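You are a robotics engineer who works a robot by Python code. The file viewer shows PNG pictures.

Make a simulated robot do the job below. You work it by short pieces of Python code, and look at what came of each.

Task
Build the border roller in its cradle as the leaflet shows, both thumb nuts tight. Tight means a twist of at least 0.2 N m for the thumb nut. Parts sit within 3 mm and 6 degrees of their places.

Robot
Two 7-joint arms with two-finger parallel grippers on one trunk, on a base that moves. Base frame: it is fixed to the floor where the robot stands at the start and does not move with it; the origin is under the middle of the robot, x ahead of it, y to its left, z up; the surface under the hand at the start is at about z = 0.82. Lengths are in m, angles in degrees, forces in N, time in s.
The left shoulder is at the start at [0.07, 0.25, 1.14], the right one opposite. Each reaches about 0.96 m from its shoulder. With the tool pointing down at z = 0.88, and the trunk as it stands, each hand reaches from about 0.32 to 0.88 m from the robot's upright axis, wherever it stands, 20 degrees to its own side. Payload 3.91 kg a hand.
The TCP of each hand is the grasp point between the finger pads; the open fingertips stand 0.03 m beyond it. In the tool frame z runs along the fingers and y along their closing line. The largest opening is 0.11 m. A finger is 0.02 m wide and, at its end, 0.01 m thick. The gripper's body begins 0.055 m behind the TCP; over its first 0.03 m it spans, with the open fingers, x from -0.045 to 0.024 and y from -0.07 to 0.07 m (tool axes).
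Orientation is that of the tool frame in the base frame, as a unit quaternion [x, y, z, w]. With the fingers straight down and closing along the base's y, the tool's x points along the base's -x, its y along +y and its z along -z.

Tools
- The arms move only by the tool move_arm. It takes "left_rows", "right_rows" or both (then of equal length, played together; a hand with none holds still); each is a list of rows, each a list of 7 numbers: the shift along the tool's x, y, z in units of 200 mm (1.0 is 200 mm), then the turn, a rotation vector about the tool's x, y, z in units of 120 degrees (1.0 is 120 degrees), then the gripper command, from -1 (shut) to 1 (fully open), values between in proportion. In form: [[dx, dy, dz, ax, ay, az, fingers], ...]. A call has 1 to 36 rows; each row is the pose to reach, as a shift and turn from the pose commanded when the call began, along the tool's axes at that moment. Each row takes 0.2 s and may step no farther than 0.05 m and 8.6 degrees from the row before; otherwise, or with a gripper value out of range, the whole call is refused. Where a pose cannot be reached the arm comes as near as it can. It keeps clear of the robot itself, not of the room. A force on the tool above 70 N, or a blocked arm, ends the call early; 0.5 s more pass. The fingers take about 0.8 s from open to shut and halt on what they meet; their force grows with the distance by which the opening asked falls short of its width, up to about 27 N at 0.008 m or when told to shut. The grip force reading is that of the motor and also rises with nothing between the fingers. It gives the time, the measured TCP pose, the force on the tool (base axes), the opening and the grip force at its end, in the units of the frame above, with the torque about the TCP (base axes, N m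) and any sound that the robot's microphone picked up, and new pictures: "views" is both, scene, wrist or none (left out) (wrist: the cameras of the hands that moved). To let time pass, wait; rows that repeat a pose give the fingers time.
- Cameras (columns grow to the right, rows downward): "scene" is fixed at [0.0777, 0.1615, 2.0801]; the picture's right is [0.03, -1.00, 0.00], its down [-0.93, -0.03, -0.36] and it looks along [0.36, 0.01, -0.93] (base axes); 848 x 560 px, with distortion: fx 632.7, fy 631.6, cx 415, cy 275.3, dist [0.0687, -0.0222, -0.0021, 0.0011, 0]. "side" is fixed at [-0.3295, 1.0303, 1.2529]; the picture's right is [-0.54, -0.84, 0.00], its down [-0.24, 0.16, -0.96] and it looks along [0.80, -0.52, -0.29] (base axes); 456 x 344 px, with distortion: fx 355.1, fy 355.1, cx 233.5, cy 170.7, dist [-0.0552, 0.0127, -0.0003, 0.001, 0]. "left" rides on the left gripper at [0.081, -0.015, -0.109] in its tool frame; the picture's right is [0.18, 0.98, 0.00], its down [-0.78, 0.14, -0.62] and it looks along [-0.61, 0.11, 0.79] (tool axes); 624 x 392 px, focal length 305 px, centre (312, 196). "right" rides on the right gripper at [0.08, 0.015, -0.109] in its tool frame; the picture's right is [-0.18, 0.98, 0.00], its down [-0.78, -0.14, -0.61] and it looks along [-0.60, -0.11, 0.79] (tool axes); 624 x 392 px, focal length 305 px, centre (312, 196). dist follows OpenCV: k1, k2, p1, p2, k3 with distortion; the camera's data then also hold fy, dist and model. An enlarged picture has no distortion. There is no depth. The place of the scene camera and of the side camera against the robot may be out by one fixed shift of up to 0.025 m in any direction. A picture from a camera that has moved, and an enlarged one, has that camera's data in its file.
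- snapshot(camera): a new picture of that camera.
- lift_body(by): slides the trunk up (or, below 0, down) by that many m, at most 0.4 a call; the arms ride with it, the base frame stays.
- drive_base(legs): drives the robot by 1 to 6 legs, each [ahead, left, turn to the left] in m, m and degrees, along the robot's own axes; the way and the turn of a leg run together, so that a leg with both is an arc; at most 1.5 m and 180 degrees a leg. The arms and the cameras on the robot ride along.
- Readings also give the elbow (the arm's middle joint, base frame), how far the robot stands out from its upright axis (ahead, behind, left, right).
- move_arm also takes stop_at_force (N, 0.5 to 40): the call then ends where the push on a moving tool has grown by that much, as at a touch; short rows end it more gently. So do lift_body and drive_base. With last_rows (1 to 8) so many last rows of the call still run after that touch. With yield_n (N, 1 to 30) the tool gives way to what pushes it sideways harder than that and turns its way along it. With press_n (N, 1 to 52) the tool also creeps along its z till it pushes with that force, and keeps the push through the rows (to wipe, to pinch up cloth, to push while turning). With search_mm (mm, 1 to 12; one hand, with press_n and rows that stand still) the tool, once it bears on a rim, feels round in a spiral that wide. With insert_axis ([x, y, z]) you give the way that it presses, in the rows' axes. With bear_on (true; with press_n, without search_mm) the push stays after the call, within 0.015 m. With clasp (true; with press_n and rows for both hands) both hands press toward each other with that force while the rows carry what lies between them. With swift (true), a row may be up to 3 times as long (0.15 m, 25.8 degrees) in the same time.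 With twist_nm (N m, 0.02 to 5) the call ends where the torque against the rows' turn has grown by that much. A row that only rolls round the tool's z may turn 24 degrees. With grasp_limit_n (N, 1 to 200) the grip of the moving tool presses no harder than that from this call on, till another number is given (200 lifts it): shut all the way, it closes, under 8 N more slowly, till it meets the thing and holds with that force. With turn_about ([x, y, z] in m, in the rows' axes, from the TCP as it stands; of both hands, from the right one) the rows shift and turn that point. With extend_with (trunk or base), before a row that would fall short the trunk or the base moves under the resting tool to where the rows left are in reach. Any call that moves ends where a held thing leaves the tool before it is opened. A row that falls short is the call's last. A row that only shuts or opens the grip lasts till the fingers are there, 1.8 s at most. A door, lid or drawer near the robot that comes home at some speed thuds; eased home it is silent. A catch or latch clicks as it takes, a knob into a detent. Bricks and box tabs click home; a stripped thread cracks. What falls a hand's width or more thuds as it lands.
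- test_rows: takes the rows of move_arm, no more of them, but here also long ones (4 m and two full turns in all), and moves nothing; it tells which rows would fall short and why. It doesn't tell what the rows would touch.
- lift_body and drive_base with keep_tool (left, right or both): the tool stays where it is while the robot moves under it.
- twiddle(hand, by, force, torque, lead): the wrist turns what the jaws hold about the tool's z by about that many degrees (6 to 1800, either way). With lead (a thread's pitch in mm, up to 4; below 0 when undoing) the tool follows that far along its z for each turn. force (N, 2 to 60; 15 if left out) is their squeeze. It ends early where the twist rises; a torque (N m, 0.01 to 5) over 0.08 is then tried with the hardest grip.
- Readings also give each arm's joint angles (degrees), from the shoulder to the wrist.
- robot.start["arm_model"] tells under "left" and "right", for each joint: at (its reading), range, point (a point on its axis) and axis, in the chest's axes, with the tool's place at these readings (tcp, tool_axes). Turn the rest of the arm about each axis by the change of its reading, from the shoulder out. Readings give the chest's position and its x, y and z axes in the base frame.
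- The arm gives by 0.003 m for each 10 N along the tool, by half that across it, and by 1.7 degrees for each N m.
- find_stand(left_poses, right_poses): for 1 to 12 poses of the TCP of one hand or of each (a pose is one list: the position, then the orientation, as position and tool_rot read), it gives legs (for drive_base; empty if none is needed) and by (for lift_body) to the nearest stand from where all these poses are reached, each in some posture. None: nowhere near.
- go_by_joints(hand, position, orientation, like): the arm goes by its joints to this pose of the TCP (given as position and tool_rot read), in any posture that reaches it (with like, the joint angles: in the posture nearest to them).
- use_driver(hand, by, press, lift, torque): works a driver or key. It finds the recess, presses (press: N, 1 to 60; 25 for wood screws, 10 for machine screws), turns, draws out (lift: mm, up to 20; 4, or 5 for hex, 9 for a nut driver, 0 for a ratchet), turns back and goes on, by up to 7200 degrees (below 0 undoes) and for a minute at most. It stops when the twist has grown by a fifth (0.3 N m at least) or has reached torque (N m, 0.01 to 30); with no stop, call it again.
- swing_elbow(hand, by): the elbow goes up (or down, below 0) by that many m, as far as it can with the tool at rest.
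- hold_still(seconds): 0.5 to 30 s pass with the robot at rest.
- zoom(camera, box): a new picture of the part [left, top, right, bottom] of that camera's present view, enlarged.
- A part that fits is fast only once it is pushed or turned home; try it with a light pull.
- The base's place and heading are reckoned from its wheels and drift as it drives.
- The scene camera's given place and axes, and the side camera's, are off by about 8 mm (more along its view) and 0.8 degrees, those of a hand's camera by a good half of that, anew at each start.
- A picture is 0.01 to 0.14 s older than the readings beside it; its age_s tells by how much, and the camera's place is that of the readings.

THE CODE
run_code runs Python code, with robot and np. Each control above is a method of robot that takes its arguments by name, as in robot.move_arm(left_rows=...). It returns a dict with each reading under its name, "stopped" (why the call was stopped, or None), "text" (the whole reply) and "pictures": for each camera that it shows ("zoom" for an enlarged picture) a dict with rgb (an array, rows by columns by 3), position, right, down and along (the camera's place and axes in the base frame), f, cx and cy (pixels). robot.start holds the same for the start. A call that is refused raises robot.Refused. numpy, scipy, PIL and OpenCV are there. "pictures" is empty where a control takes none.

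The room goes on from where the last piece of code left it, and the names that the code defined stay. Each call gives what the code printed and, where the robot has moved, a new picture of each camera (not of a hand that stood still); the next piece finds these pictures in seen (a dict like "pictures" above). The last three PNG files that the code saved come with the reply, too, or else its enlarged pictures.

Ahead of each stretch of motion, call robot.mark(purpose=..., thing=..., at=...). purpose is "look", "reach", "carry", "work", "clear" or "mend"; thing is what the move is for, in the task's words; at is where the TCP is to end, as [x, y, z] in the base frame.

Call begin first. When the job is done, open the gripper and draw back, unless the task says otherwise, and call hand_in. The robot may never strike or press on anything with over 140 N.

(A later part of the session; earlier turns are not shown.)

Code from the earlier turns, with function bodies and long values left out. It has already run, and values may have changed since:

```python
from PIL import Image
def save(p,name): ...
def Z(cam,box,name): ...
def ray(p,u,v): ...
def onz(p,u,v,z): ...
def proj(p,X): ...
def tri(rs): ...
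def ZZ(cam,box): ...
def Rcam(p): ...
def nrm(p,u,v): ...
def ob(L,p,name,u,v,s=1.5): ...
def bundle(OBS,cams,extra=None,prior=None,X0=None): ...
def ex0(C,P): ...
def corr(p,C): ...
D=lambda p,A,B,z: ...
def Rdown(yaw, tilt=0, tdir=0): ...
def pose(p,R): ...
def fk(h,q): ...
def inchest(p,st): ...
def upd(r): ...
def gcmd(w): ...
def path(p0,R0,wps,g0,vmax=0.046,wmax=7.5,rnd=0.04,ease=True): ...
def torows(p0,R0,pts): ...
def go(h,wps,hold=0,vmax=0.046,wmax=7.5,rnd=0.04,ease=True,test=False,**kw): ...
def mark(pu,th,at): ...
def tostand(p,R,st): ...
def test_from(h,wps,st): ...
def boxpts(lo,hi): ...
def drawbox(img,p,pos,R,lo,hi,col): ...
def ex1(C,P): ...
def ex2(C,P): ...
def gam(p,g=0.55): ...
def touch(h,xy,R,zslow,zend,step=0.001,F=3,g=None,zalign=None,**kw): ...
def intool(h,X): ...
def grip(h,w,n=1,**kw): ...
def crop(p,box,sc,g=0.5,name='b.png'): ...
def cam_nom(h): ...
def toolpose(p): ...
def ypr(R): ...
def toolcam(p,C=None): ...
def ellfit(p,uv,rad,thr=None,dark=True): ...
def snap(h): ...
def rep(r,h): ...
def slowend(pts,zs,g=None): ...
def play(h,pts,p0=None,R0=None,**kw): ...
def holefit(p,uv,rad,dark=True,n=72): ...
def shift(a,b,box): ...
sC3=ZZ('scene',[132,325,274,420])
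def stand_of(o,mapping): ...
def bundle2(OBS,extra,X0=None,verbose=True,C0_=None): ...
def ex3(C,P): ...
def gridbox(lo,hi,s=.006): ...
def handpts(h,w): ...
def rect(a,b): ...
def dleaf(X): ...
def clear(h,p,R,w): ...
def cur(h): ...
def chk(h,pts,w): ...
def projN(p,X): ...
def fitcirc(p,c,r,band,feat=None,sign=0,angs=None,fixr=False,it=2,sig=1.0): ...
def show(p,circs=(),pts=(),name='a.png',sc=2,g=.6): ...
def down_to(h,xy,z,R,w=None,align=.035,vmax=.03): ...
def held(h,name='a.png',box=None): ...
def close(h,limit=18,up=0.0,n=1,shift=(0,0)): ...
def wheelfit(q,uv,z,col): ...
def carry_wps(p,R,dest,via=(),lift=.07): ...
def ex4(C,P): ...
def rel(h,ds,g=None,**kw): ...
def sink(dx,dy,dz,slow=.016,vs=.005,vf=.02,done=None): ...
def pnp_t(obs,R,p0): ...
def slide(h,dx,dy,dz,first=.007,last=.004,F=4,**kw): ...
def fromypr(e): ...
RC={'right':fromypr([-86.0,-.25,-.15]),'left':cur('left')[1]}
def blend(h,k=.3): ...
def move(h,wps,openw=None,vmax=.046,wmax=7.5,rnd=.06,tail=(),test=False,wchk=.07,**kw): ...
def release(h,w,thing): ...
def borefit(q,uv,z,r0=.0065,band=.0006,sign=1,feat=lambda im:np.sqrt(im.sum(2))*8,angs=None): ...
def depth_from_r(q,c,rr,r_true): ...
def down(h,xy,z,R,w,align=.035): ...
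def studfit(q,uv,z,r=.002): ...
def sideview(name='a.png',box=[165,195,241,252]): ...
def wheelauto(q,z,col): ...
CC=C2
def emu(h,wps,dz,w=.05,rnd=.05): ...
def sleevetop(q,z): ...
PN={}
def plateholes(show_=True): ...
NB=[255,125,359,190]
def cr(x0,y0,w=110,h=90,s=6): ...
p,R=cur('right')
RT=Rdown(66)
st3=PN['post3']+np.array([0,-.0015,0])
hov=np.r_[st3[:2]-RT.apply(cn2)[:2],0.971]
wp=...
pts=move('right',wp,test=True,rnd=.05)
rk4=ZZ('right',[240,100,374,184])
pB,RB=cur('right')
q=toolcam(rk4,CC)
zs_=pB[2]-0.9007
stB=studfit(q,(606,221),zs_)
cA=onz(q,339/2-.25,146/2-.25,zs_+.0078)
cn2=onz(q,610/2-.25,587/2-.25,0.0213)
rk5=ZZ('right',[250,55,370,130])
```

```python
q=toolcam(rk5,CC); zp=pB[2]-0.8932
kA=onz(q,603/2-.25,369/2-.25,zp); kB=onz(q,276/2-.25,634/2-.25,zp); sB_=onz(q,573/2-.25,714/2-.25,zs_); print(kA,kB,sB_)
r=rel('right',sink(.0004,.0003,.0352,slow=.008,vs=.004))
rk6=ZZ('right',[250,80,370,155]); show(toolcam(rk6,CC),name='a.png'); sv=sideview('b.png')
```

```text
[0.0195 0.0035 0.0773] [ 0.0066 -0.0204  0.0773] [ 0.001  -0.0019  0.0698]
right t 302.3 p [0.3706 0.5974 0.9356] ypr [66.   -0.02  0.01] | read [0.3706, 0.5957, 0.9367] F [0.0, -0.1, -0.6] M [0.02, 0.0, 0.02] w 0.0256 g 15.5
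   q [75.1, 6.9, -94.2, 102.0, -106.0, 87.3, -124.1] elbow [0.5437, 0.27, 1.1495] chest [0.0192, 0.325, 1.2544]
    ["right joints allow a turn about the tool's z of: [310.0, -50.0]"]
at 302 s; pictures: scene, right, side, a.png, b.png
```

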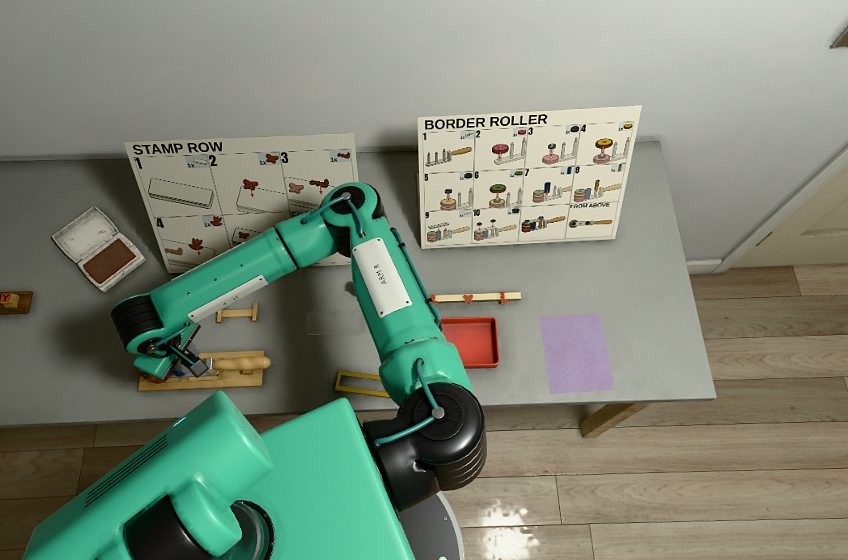

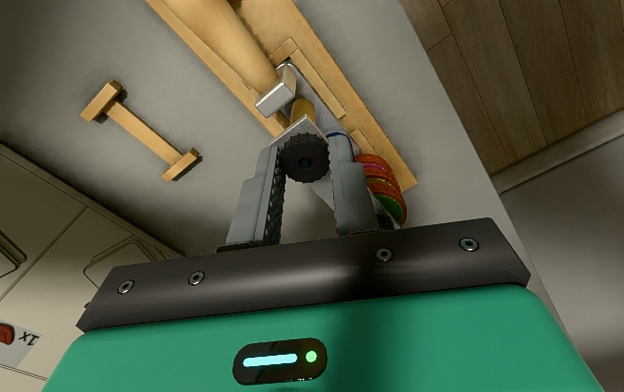

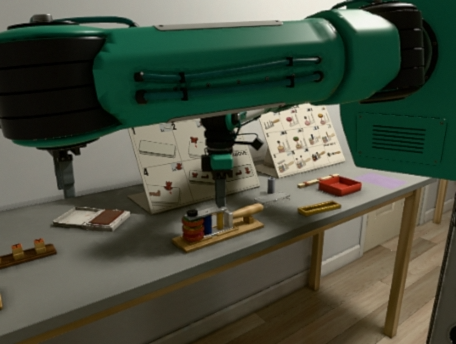

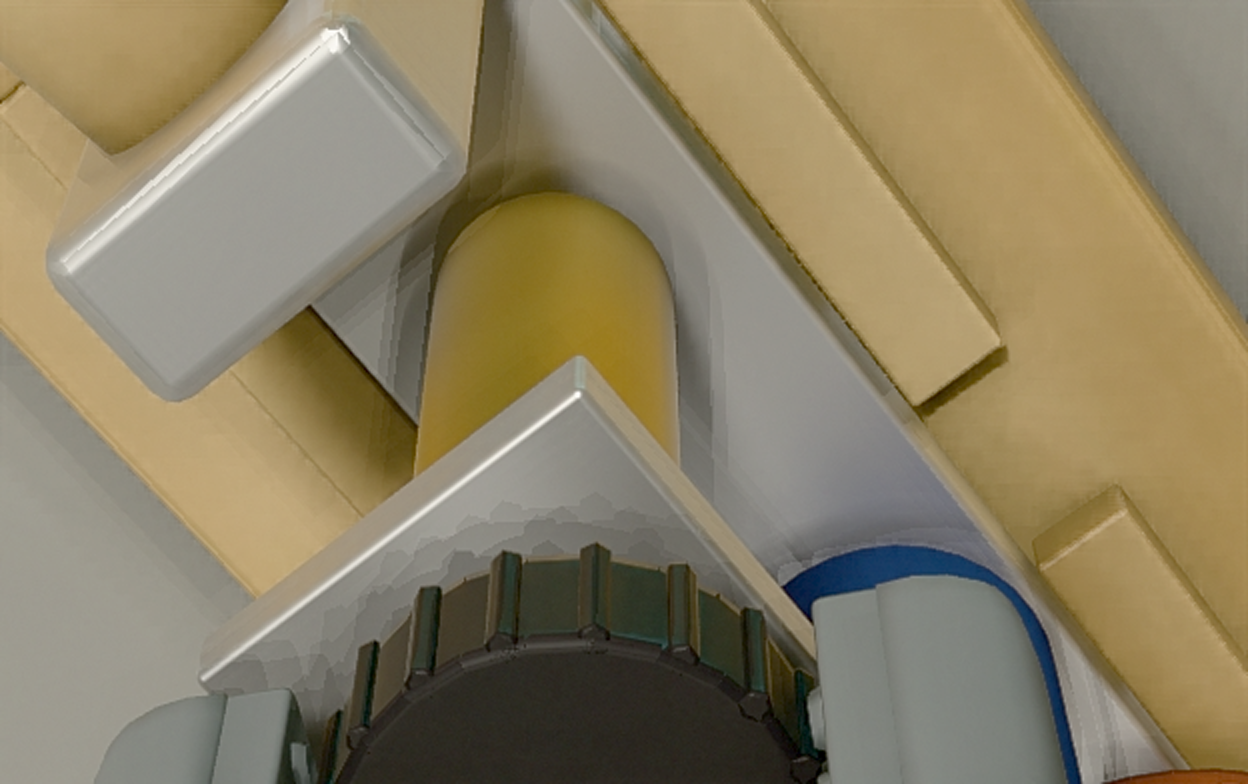

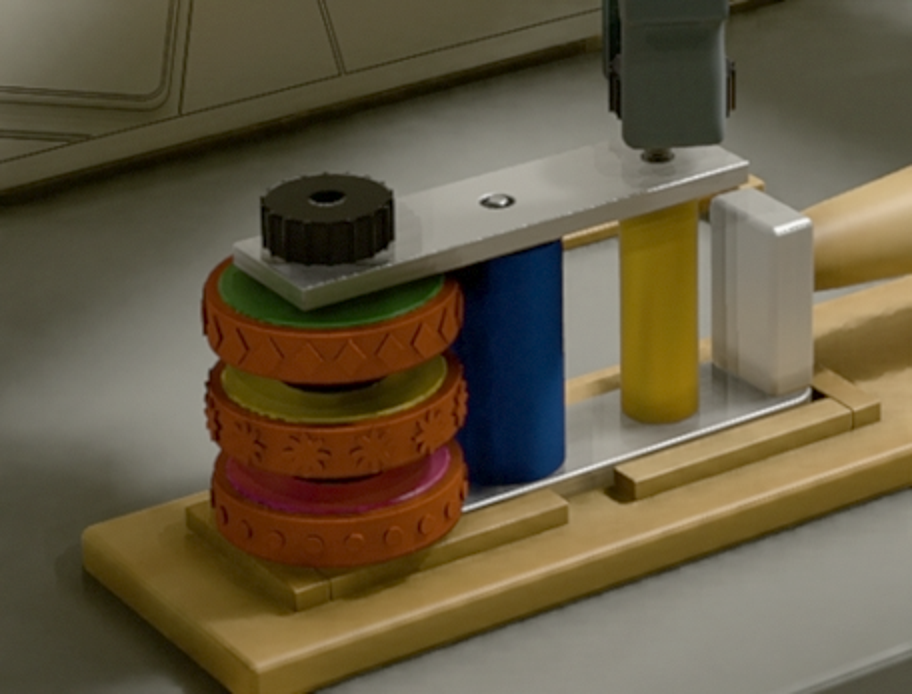

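```python
q=toolcam(rk6,CC); p,R=cur('right'); zp2=p[2]-0.8932
kA2=onz(q,579/2-.25,393/2-.25,zp2); kB2=onz(q,203/2-.25,680/2-.25,zp2); print(kA2,kB2,np.linalg.norm(kA2-kB2),np.linalg.norm(kA-kB))
stN=sB_+((kA2-kA)+(kB2-kB))/2; print(stN, stN-cn2)
d=st3-np.array([-0.3295,1.0303,1.2529]); rt=np.array([d[1],-d[0],0]); rt/=np.linalg.norm(rt); print(rt,R.inv().apply(rt))
```

```text
[0.0166 0.0018 0.0424] [ 0.0037 -0.0223  0.0424] 0.027271843042900167 0.02711575020968023
[-0.0019 -0.0038  0.0349] [-0.0025 -0.0025  0.0136]
[-0.524  -0.8517  0.    ] [ 0.9912  0.1323 -0.0004]
at 302 s; pictures: none, as the robot has not moved
```

```python
dx,dy=-.0024,-.0022
ds=[(dx,dy,.0006),(dx,dy,.0018)]+[(dx,dy,z) for z in np.arange(.003,.0085,.001)]
r=rel('right',ds,stop_at_force=3)
rk7=ZZ('right',[250,80,370,155]); show(toolcam(rk7,CC),name='a.png'); sv=sideview('b.png')
```

```text
right t 304.5 p [0.3744 0.5997 0.9287] ypr [65.97 -0.03  0.03] | read [0.3744, 0.5989, 0.9291] F [0.3, 1.1, -0.1] M [0.01, -0.01, -0.04] w 0.0256 g 15.2
   q [74.7, 7.0, -94.6, 101.3, -106.3, 86.8, -124.8] elbow [0.5449, 0.2698, 1.15] chest [0.0191, 0.3252, 1.2544]
    ["right joints allow a turn about the tool's z of: [310.0, -50.0]", "stopped in row 8 (right hand): the force on the tool changed by as much as was asked; the commanded pose now lies on the row's line, as far along as the tool got"]
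at 305 s; pictures: scene, right, side, a.png, b.png
```

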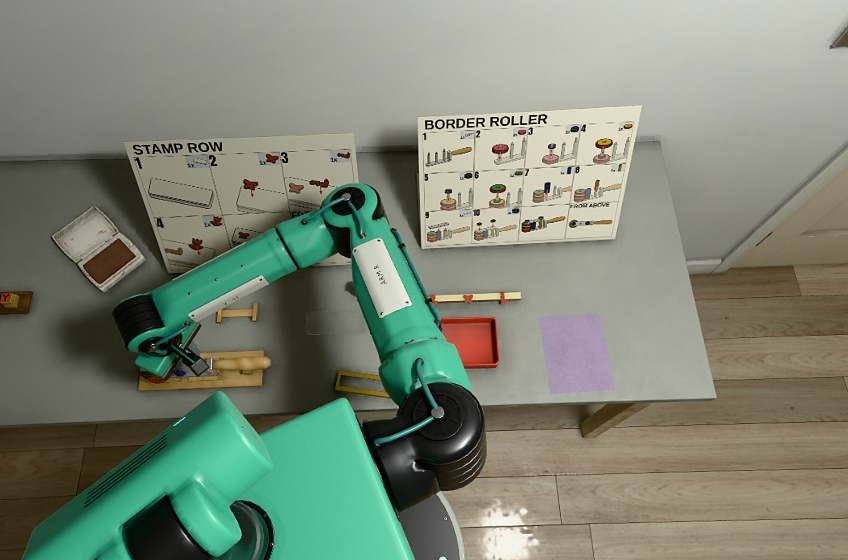

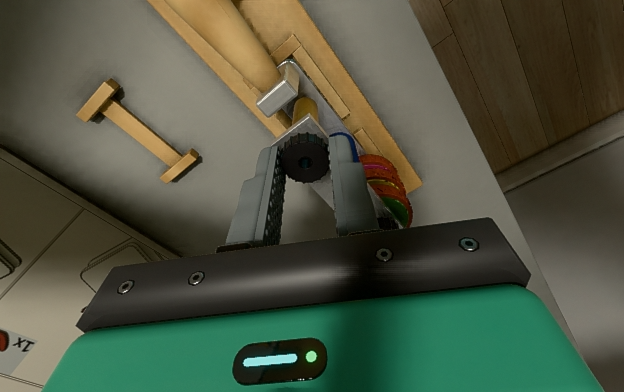

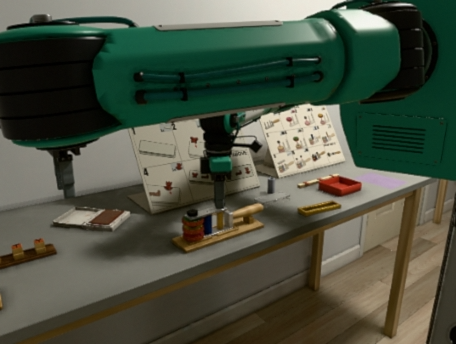

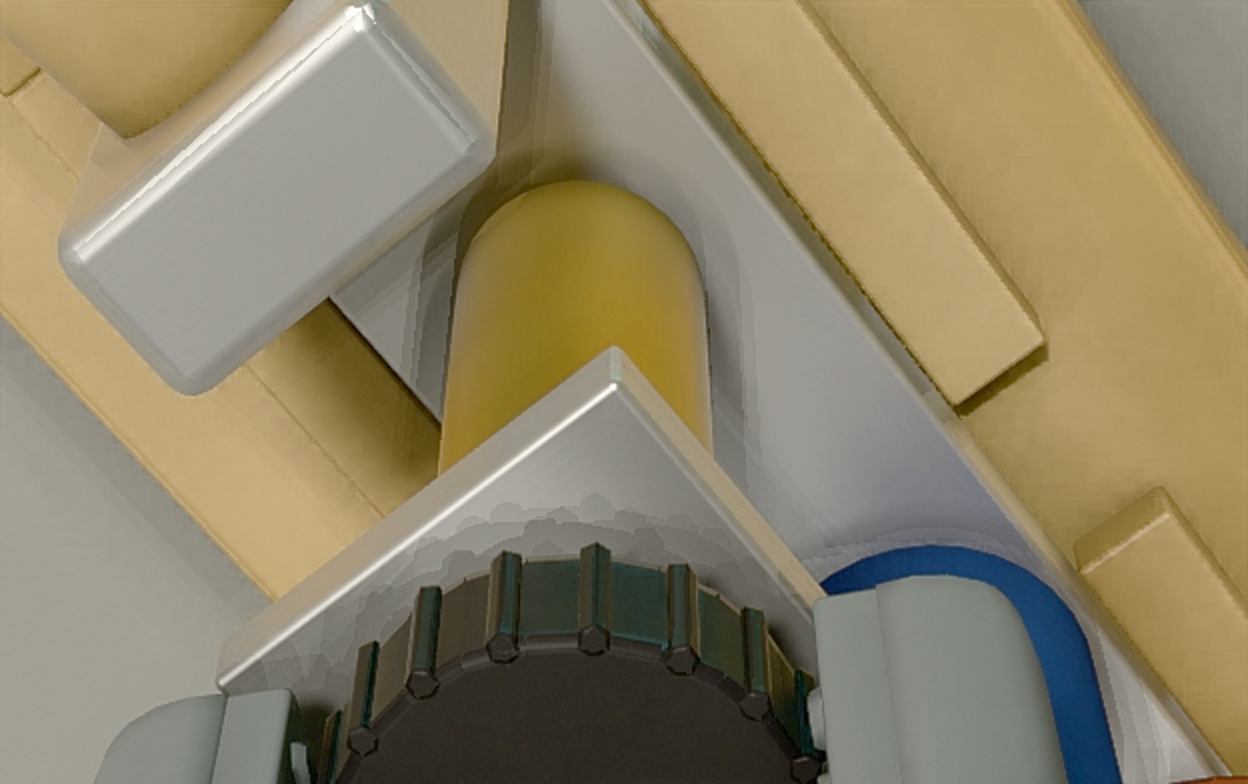

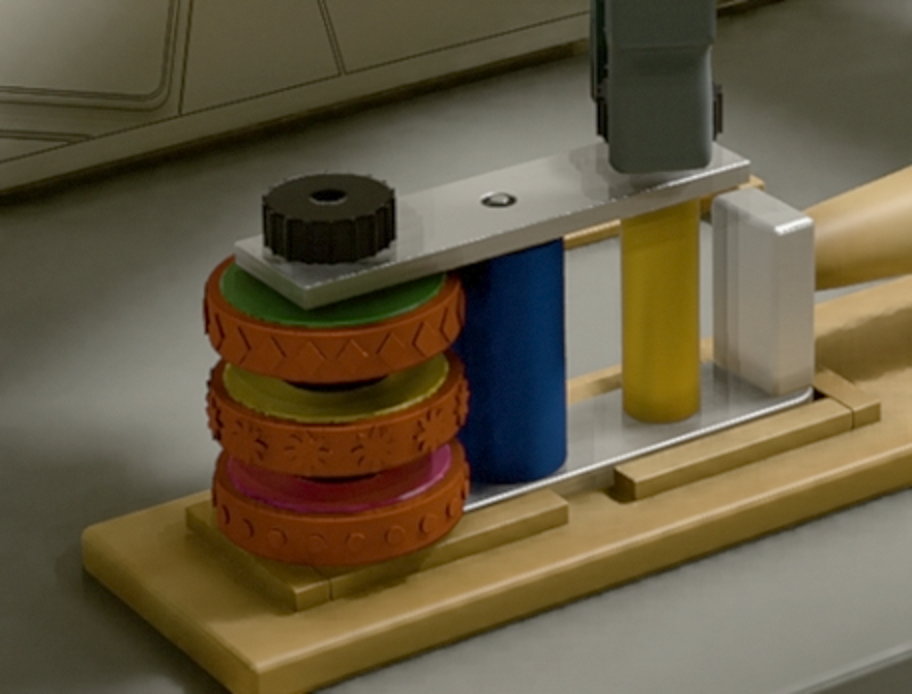

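```python
p,R=cur('right'); mark('work','second thumb nut',p+np.array([0,0,-.004]))
angs=[8]+list(range(28,229,20))
rows=[[-.0002/.2,0,0,0,0,a/120,-1] for a in angs]
print(robot.test_rows(right_rows=rows)['text'])
r=upd(robot.move_arm(right_rows=rows,press_n=4,twist_nm=0.12,grasp_limit_n=200)); RC['right']=cur('right')[1]; rep(r,'right')
rk8=ZZ('right',NB); show(toolcam(rk8,CC),name='a.png'); sv=sideview('b.png')
zc=ZZ('scene',[132,325,274,420]); print(shift(sC3,zc,(600,300,790,380))); Image.fromarray(zc['rgb']).save('c.png')
```

```text
every row is in reach
right t 307.4 p [0.3741 0.598  0.9287] ypr [-161.73    0.54   -0.33] | read [0.3737, 0.5971, 0.9296] F [-2.4, -4.7, 2.5] M [-0.03, 0.19, 0.03] w 0.0253 g 26.4
   q [51.5, 3.9, -70.9, 101.0, -126.6, 109.3, 91.6] elbow [0.4769, 0.2557, 1.0109] chest [0.0155, 0.3243, 1.2542]
    ["right joints allow a turn about the tool's z of: [80.0, -270.0]"]
[-0.04  0.02  1.  ]
at 307 s; pictures: scene, right, side, a.png, b.png, c.png
```

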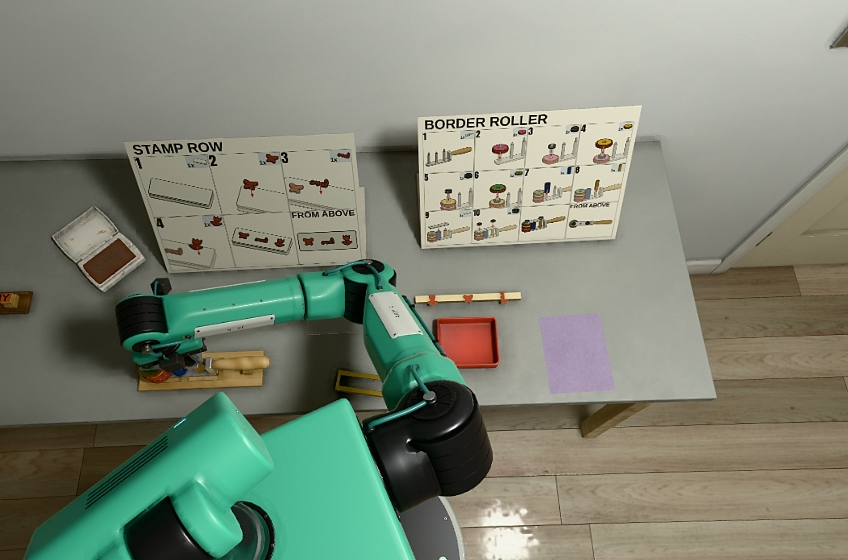

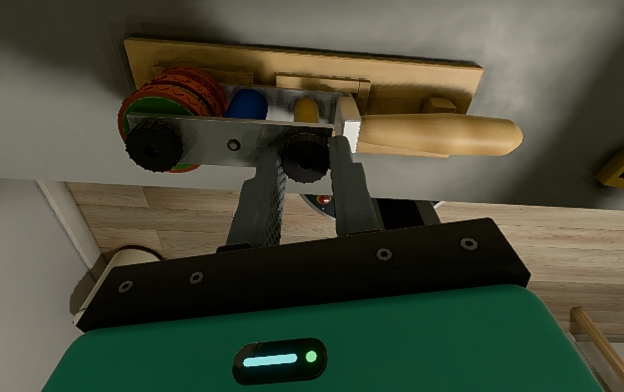

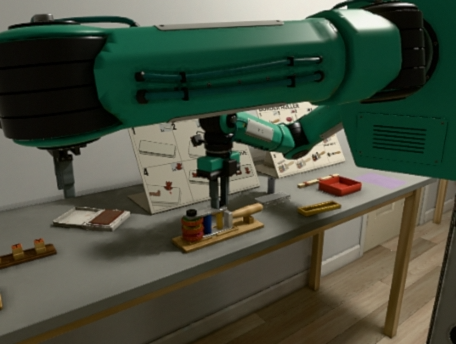

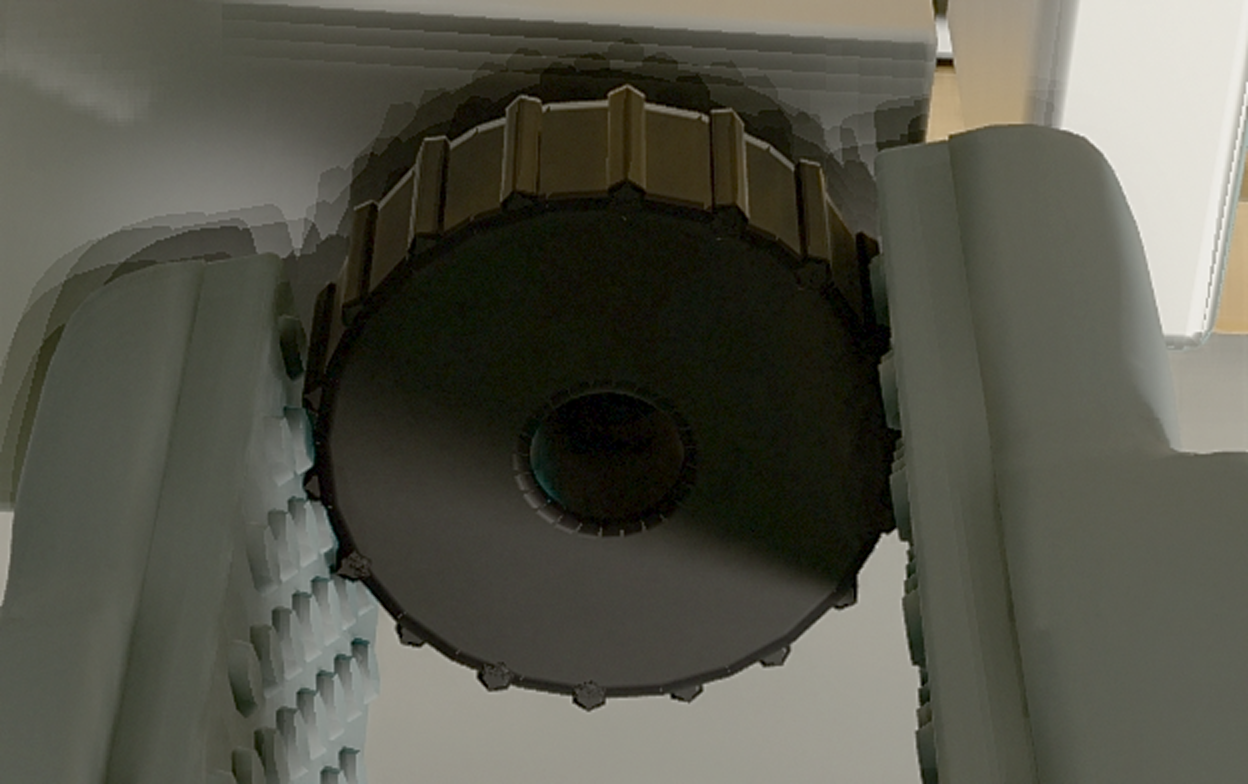

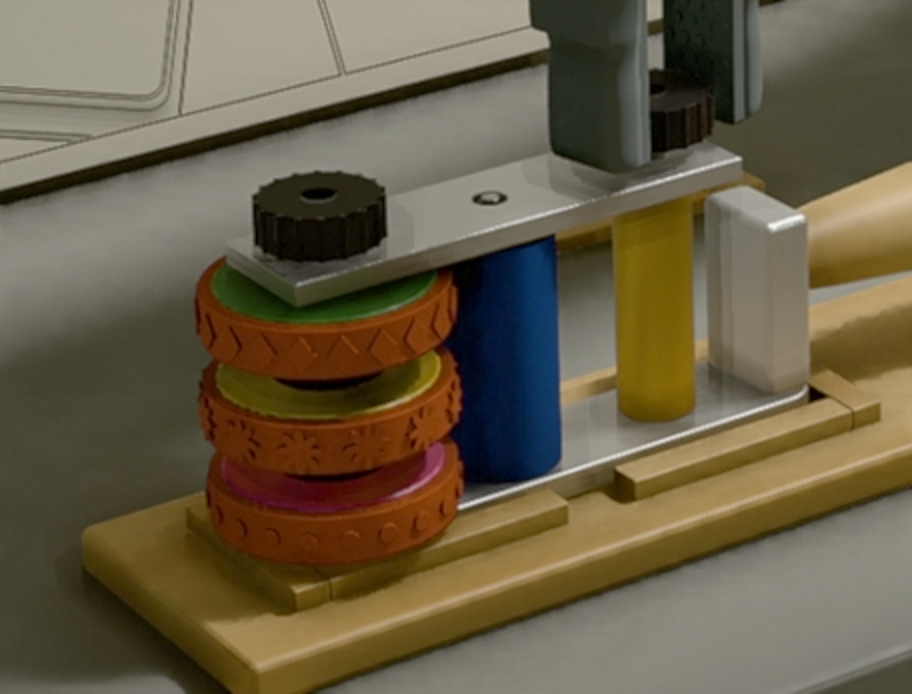

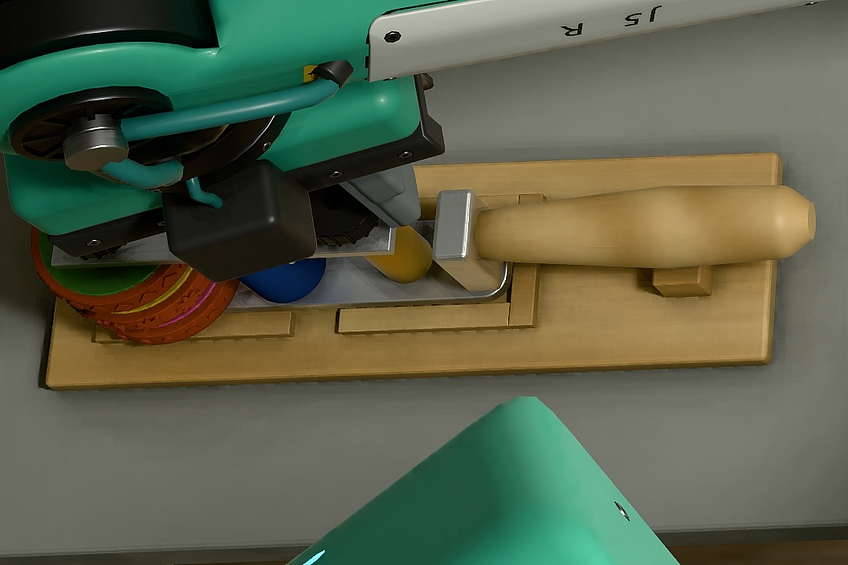

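```python
r=upd(robot.twiddle(hand='right',by=1620,force=12,torque=0.3,lead=1.0)); RC['right']=cur('right')[1]; print(r['text'])
rk9=ZZ('right',NB); show(toolcam(rk9,CC),name='a.png'); sv=sideview('b.png')
zc=ZZ('scene',[132,325,274,420]); print(shift(sC3,zc,(600,300,790,380))); Image.fromarray(zc['rgb']).save('c.png')
```

```text
time_s: 372.9
left_position: [0.3848, 0.9399, 1.0281]
left_tool_rot: [0.685, 0.728, 0.002, -0.001]
left_contact_force: [0.6, -0.4, -0.3]
left_mean force: [0.03, 0.14, 0.07]
left_moment: [-0.02, -0.01, 0.0]
left_width: 0.0501
left_grip_force: 0.0
left_joint angles: [80.8, 60.5, -82.5, 95.4, 85.0, -89.8, -77.7]
left_elbow: [0.0117, 0.9723, 1.2224]
right_position: [0.3738, 0.5967, 0.9295]
right_tool_rot: [0.858, -0.514, -0.002, 0.005]
right_contact_force: [0.5, 0.2, -0.5]
right_mean force: [0.0, -0.77, -0.17]
right_moment: [0.0, -0.02, 0.01]
right_width: 0.0407
right_grip_force: 0.1
right_joint angles: [52.4, 4.4, -71.9, 101.3, -125.7, 108.4, 172.5]
right_elbow: [0.4813, 0.2562, 1.0153]
trunk travel left (down, up): [-0.689, 0.251]
robot x, y, heading: [0.0161, 0.3243, 25.6]
stands out: [0.663, 0.29, 0.666, 0.33]
chest position: [0.0176, 0.3246, 1.254]
chest axes: [[0.9001, 0.4357, -0.0038], [-0.4357, 0.9001, -0.0018], [0.0026, 0.0032, 1.0]]
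fingers rolled: 561.0
strokes: 9
[-0.02  0.03  1.  ]
at 373 s; pictures: scene, right, side, a.png, b.png, c.png
```

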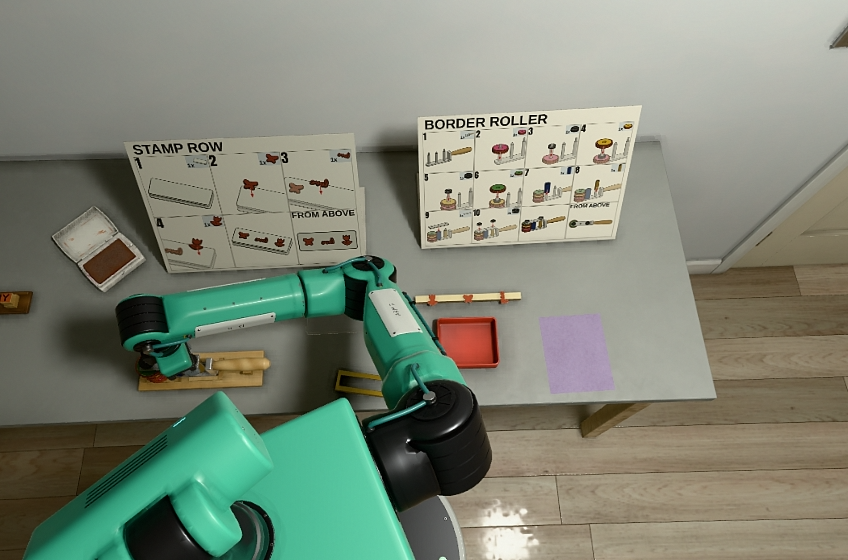

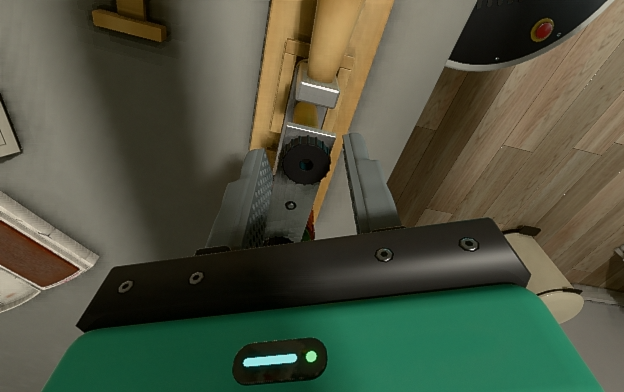

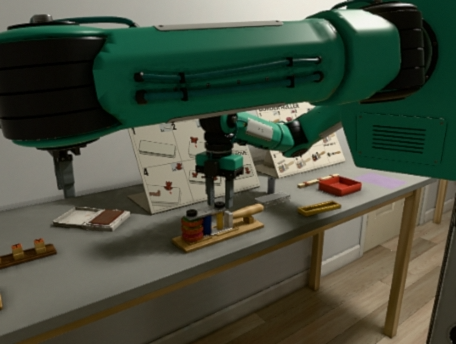

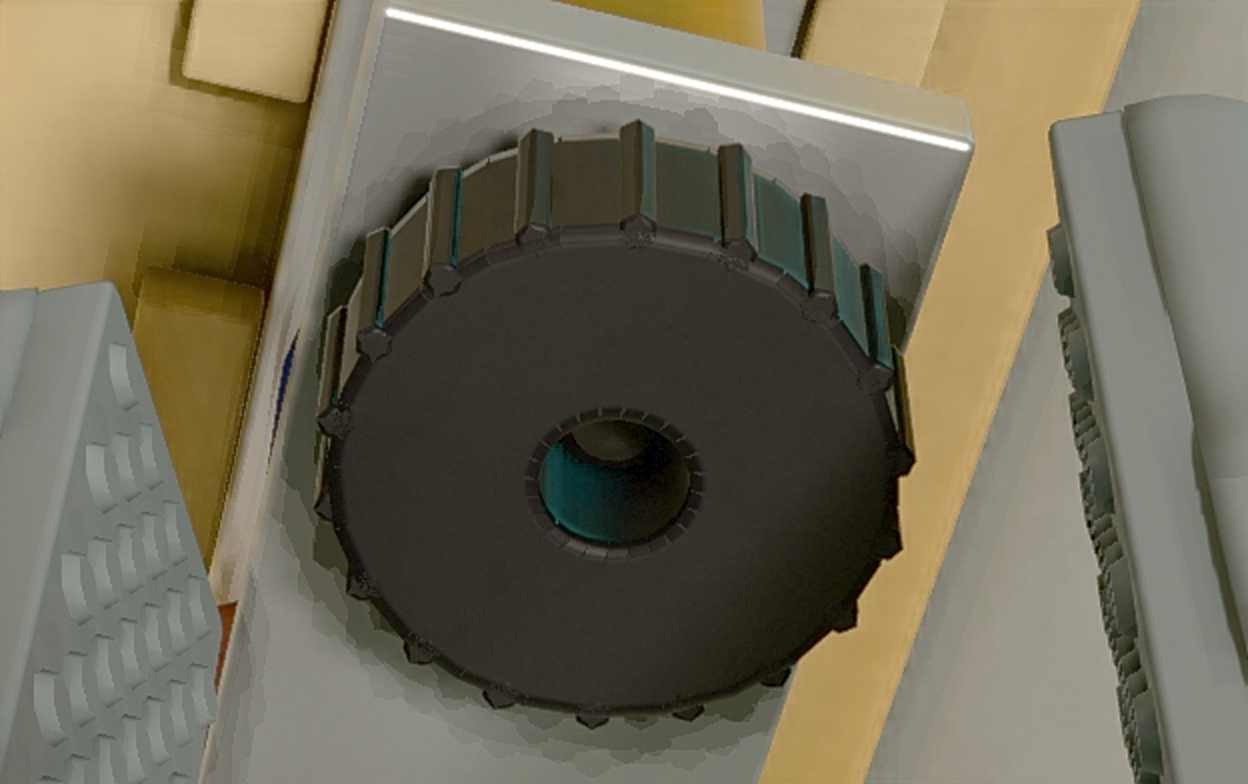

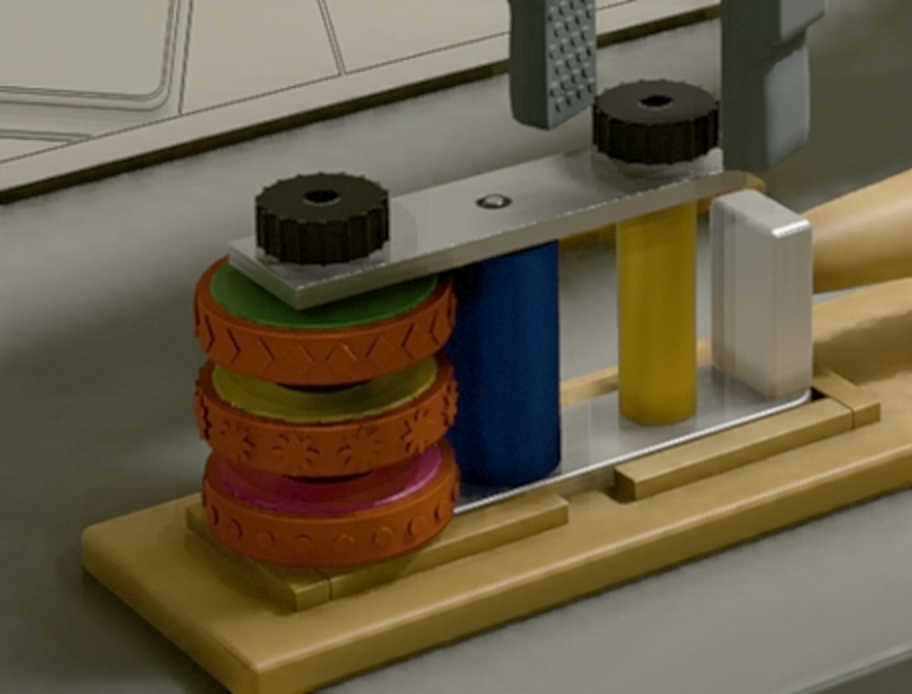

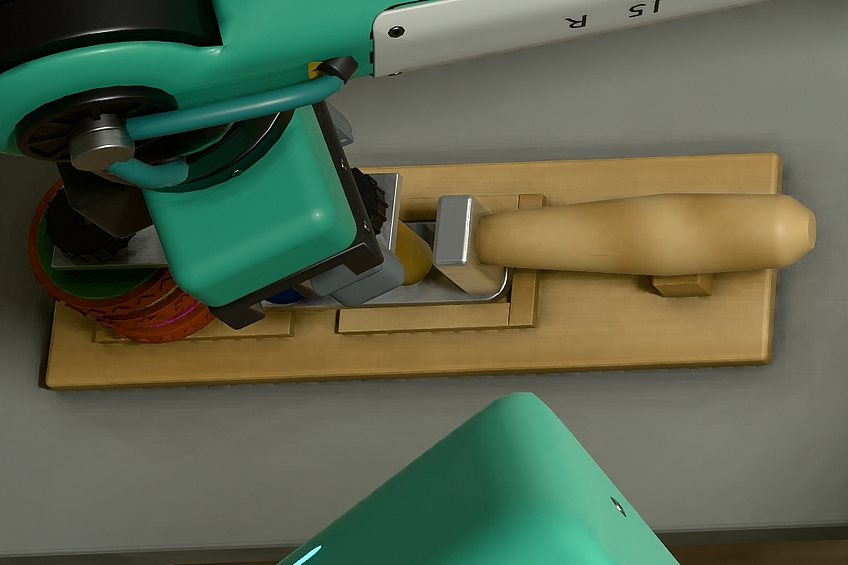

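```python
r=upd(robot.twiddle(hand='right',by=1080,force=12,torque=0.3,lead=1.0)); RC['right']=cur('right')[1]; print(r['text'])
rk10=ZZ('right',NB); show(toolcam(rk10,CC),name='a.png'); sv=sideview('b.png')
zc=ZZ('scene',[132,325,274,420]); print(shift(sC3,zc,(600,300,790,380))); Image.fromarray(zc['rgb']).save('c.png')
```

```text
time_s: 431.9
left_position: [0.3848, 0.9399, 1.0282]
left_tool_rot: [0.685, 0.728, 0.002, -0.001]
left_contact_force: [1.3, -0.1, -0.4]
left_mean force: [-0.27, -0.16, 0.07]
left_moment: [0.02, -0.03, 0.02]
left_width: 0.0501
left_grip_force: 0.0
left_joint angles: [80.9, 60.5, -82.5, 95.5, 85.0, -89.9, -77.7]
left_elbow: [0.0121, 0.9746, 1.2187]
right_position: [0.3725, 0.5955, 0.9277]
right_tool_rot: [0.934, -0.358, 0.002, -0.003]
right_contact_force: [0.2, 0.1, -0.1]
right_mean force: [-0.28, -0.29, 0.0]
right_moment: [0.02, 0.0, 0.01]
right_width: 0.0408
right_grip_force: 0.0
right_joint angles: [59.4, 6.4, -79.2, 101.9, -119.5, 101.9, 157.3]
right_elbow: [0.5078, 0.2523, 1.0531]
trunk travel left (down, up): [-0.689, 0.251]
robot x, y, heading: [0.0161, 0.3243, 25.6]
stands out: [0.663, 0.29, 0.666, 0.337]
chest position: [0.018, 0.3244, 1.2536]
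chest axes: [[0.9001, 0.4357, -0.0038], [-0.4357, 0.9001, -0.0017], [0.0027, 0.0032, 1.0]]
fingers rolled: 880.0
strokes: 6
[-0.03  0.03  1.  ]
at 432 s; pictures: scene, right, side, a.png, b.png, c.png
```

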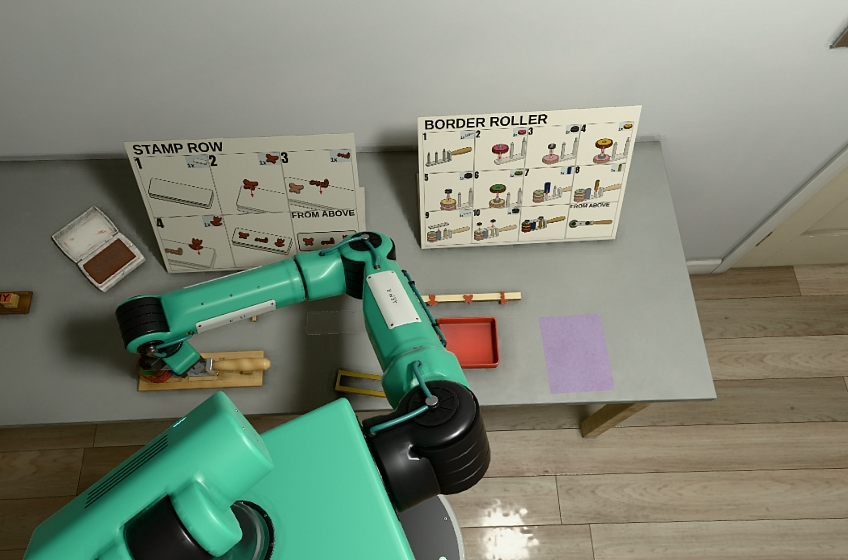

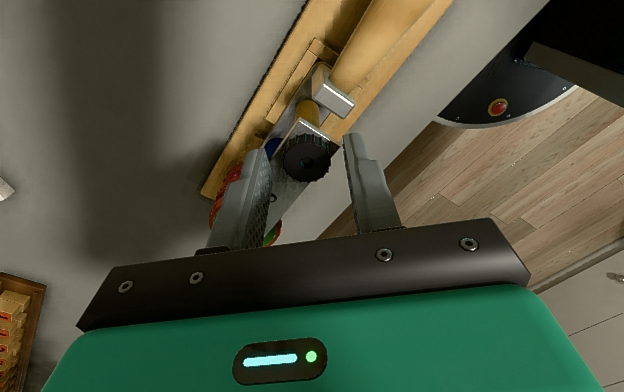

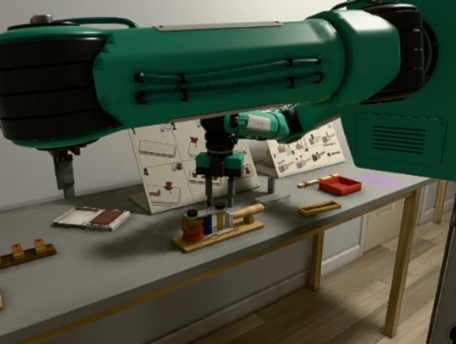

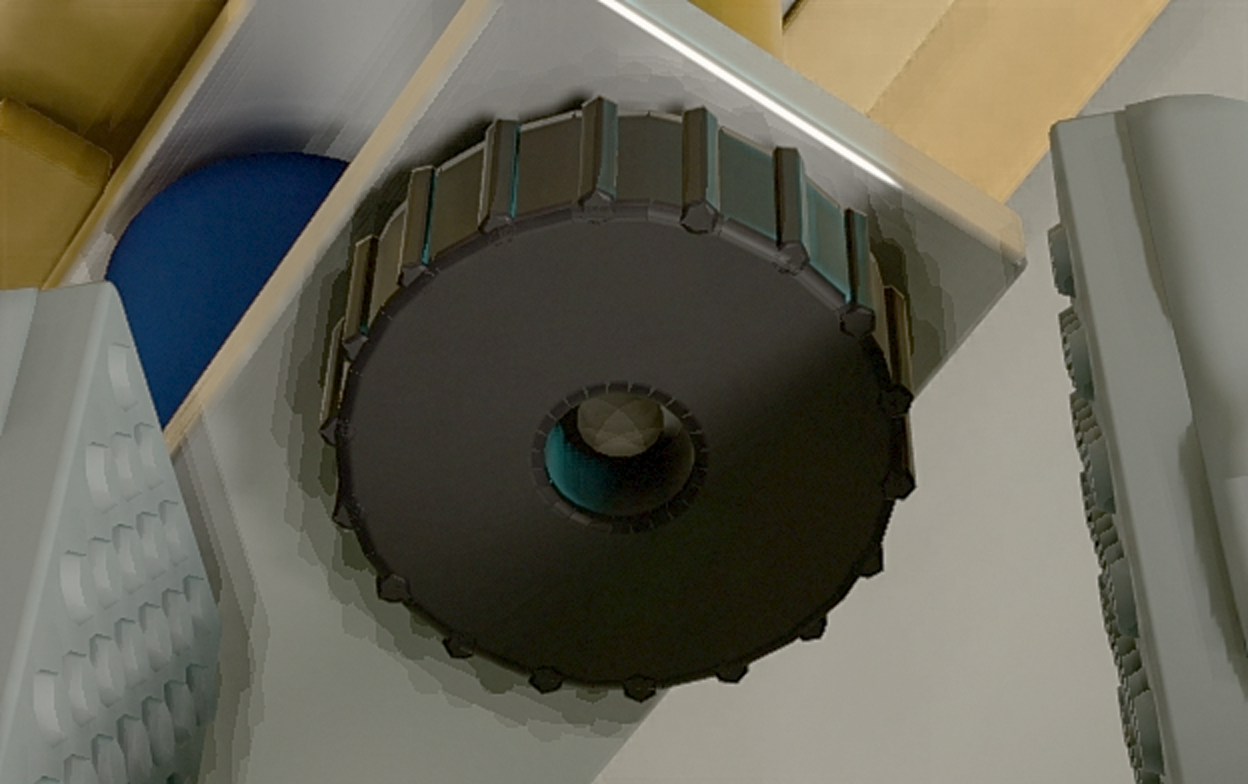

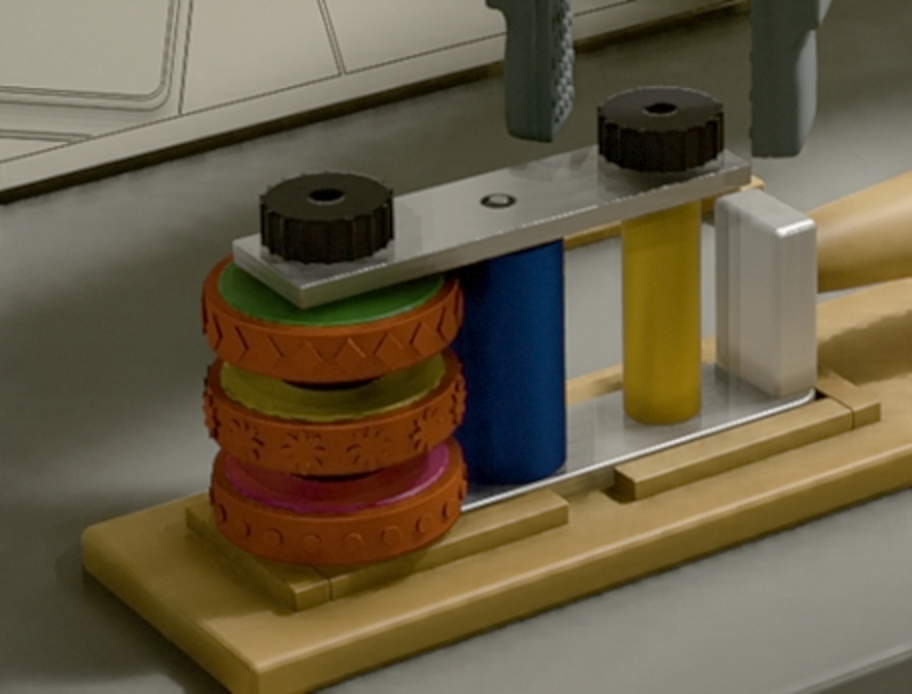

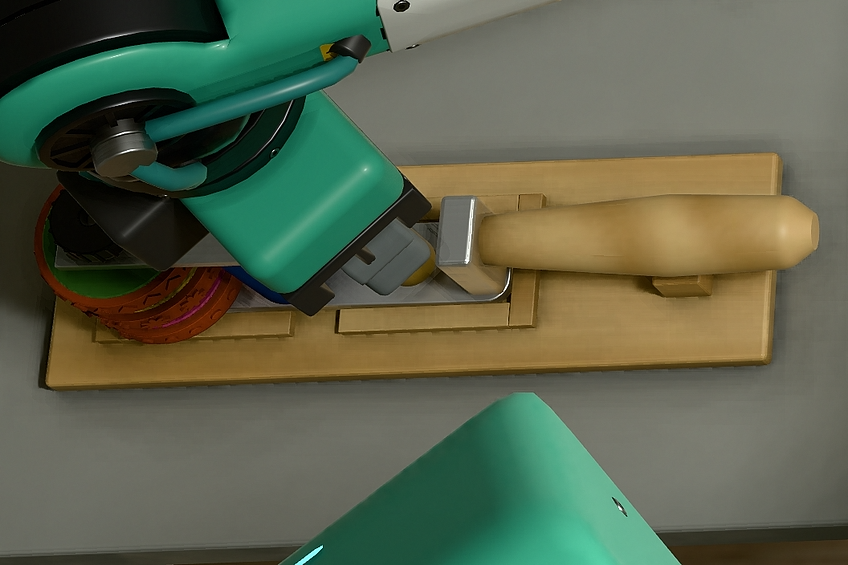

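```python
r=upd(robot.twiddle(hand='right',by=360,force=15,torque=0.3,lead=1.0)); RC['right']=cur('right')[1]; print(r['text'])
rk11=ZZ('right',NB); show(toolcam(rk11,CC),name='a.png'); sv=sideview('b.png')
zc=ZZ('scene',[132,325,274,420]); print(shift(sC3,zc,(600,300,790,380))); Image.fromarray(zc['rgb']).save('c.png')
```

```text
time_s: 460.5
left_position: [0.3849, 0.9398, 1.0281]
left_tool_rot: [0.685, 0.728, 0.002, -0.001]
left_contact_force: [0.5, -0.5, 1.1]
left_mean force: [-0.11, -0.02, 0.16]
left_moment: [-0.01, -0.01, -0.01]
left_width: 0.0501
left_grip_force: 0.0
left_joint angles: [80.9, 60.5, -82.5, 95.5, 85.0, -89.9, -77.7]
left_elbow: [0.0121, 0.9746, 1.2187]
right_position: [0.3722, 0.5961, 0.9316]
right_tool_rot: [0.934, -0.357, 0.001, 0.0]
right_contact_force: [-0.4, 0.5, -0.1]
right_mean force: [-0.38, 0.7, 0.3]
right_moment: [-0.01, 0.0, -0.01]
right_width: 0.04
right_grip_force: 0.1
right_joint angles: [60.1, 6.2, -79.6, 101.8, -118.5, 101.6, 157.5]
right_elbow: [0.5087, 0.2568, 1.055]
trunk travel left (down, up): [-0.689, 0.251]
robot x, y, heading: [0.0161, 0.3243, 25.6]
stands out: [0.663, 0.29, 0.666, 0.336]
chest position: [0.018, 0.3243, 1.2536]
chest axes: [[0.9001, 0.4356, -0.0039], [-0.4356, 0.9001, -0.0017], [0.0027, 0.0032, 1.0]]
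fingers rolled: 360.0
strokes: 3
[-0.03  0.03  0.99]
at 461 s; pictures: scene, side, a.png, b.png, c.png
```

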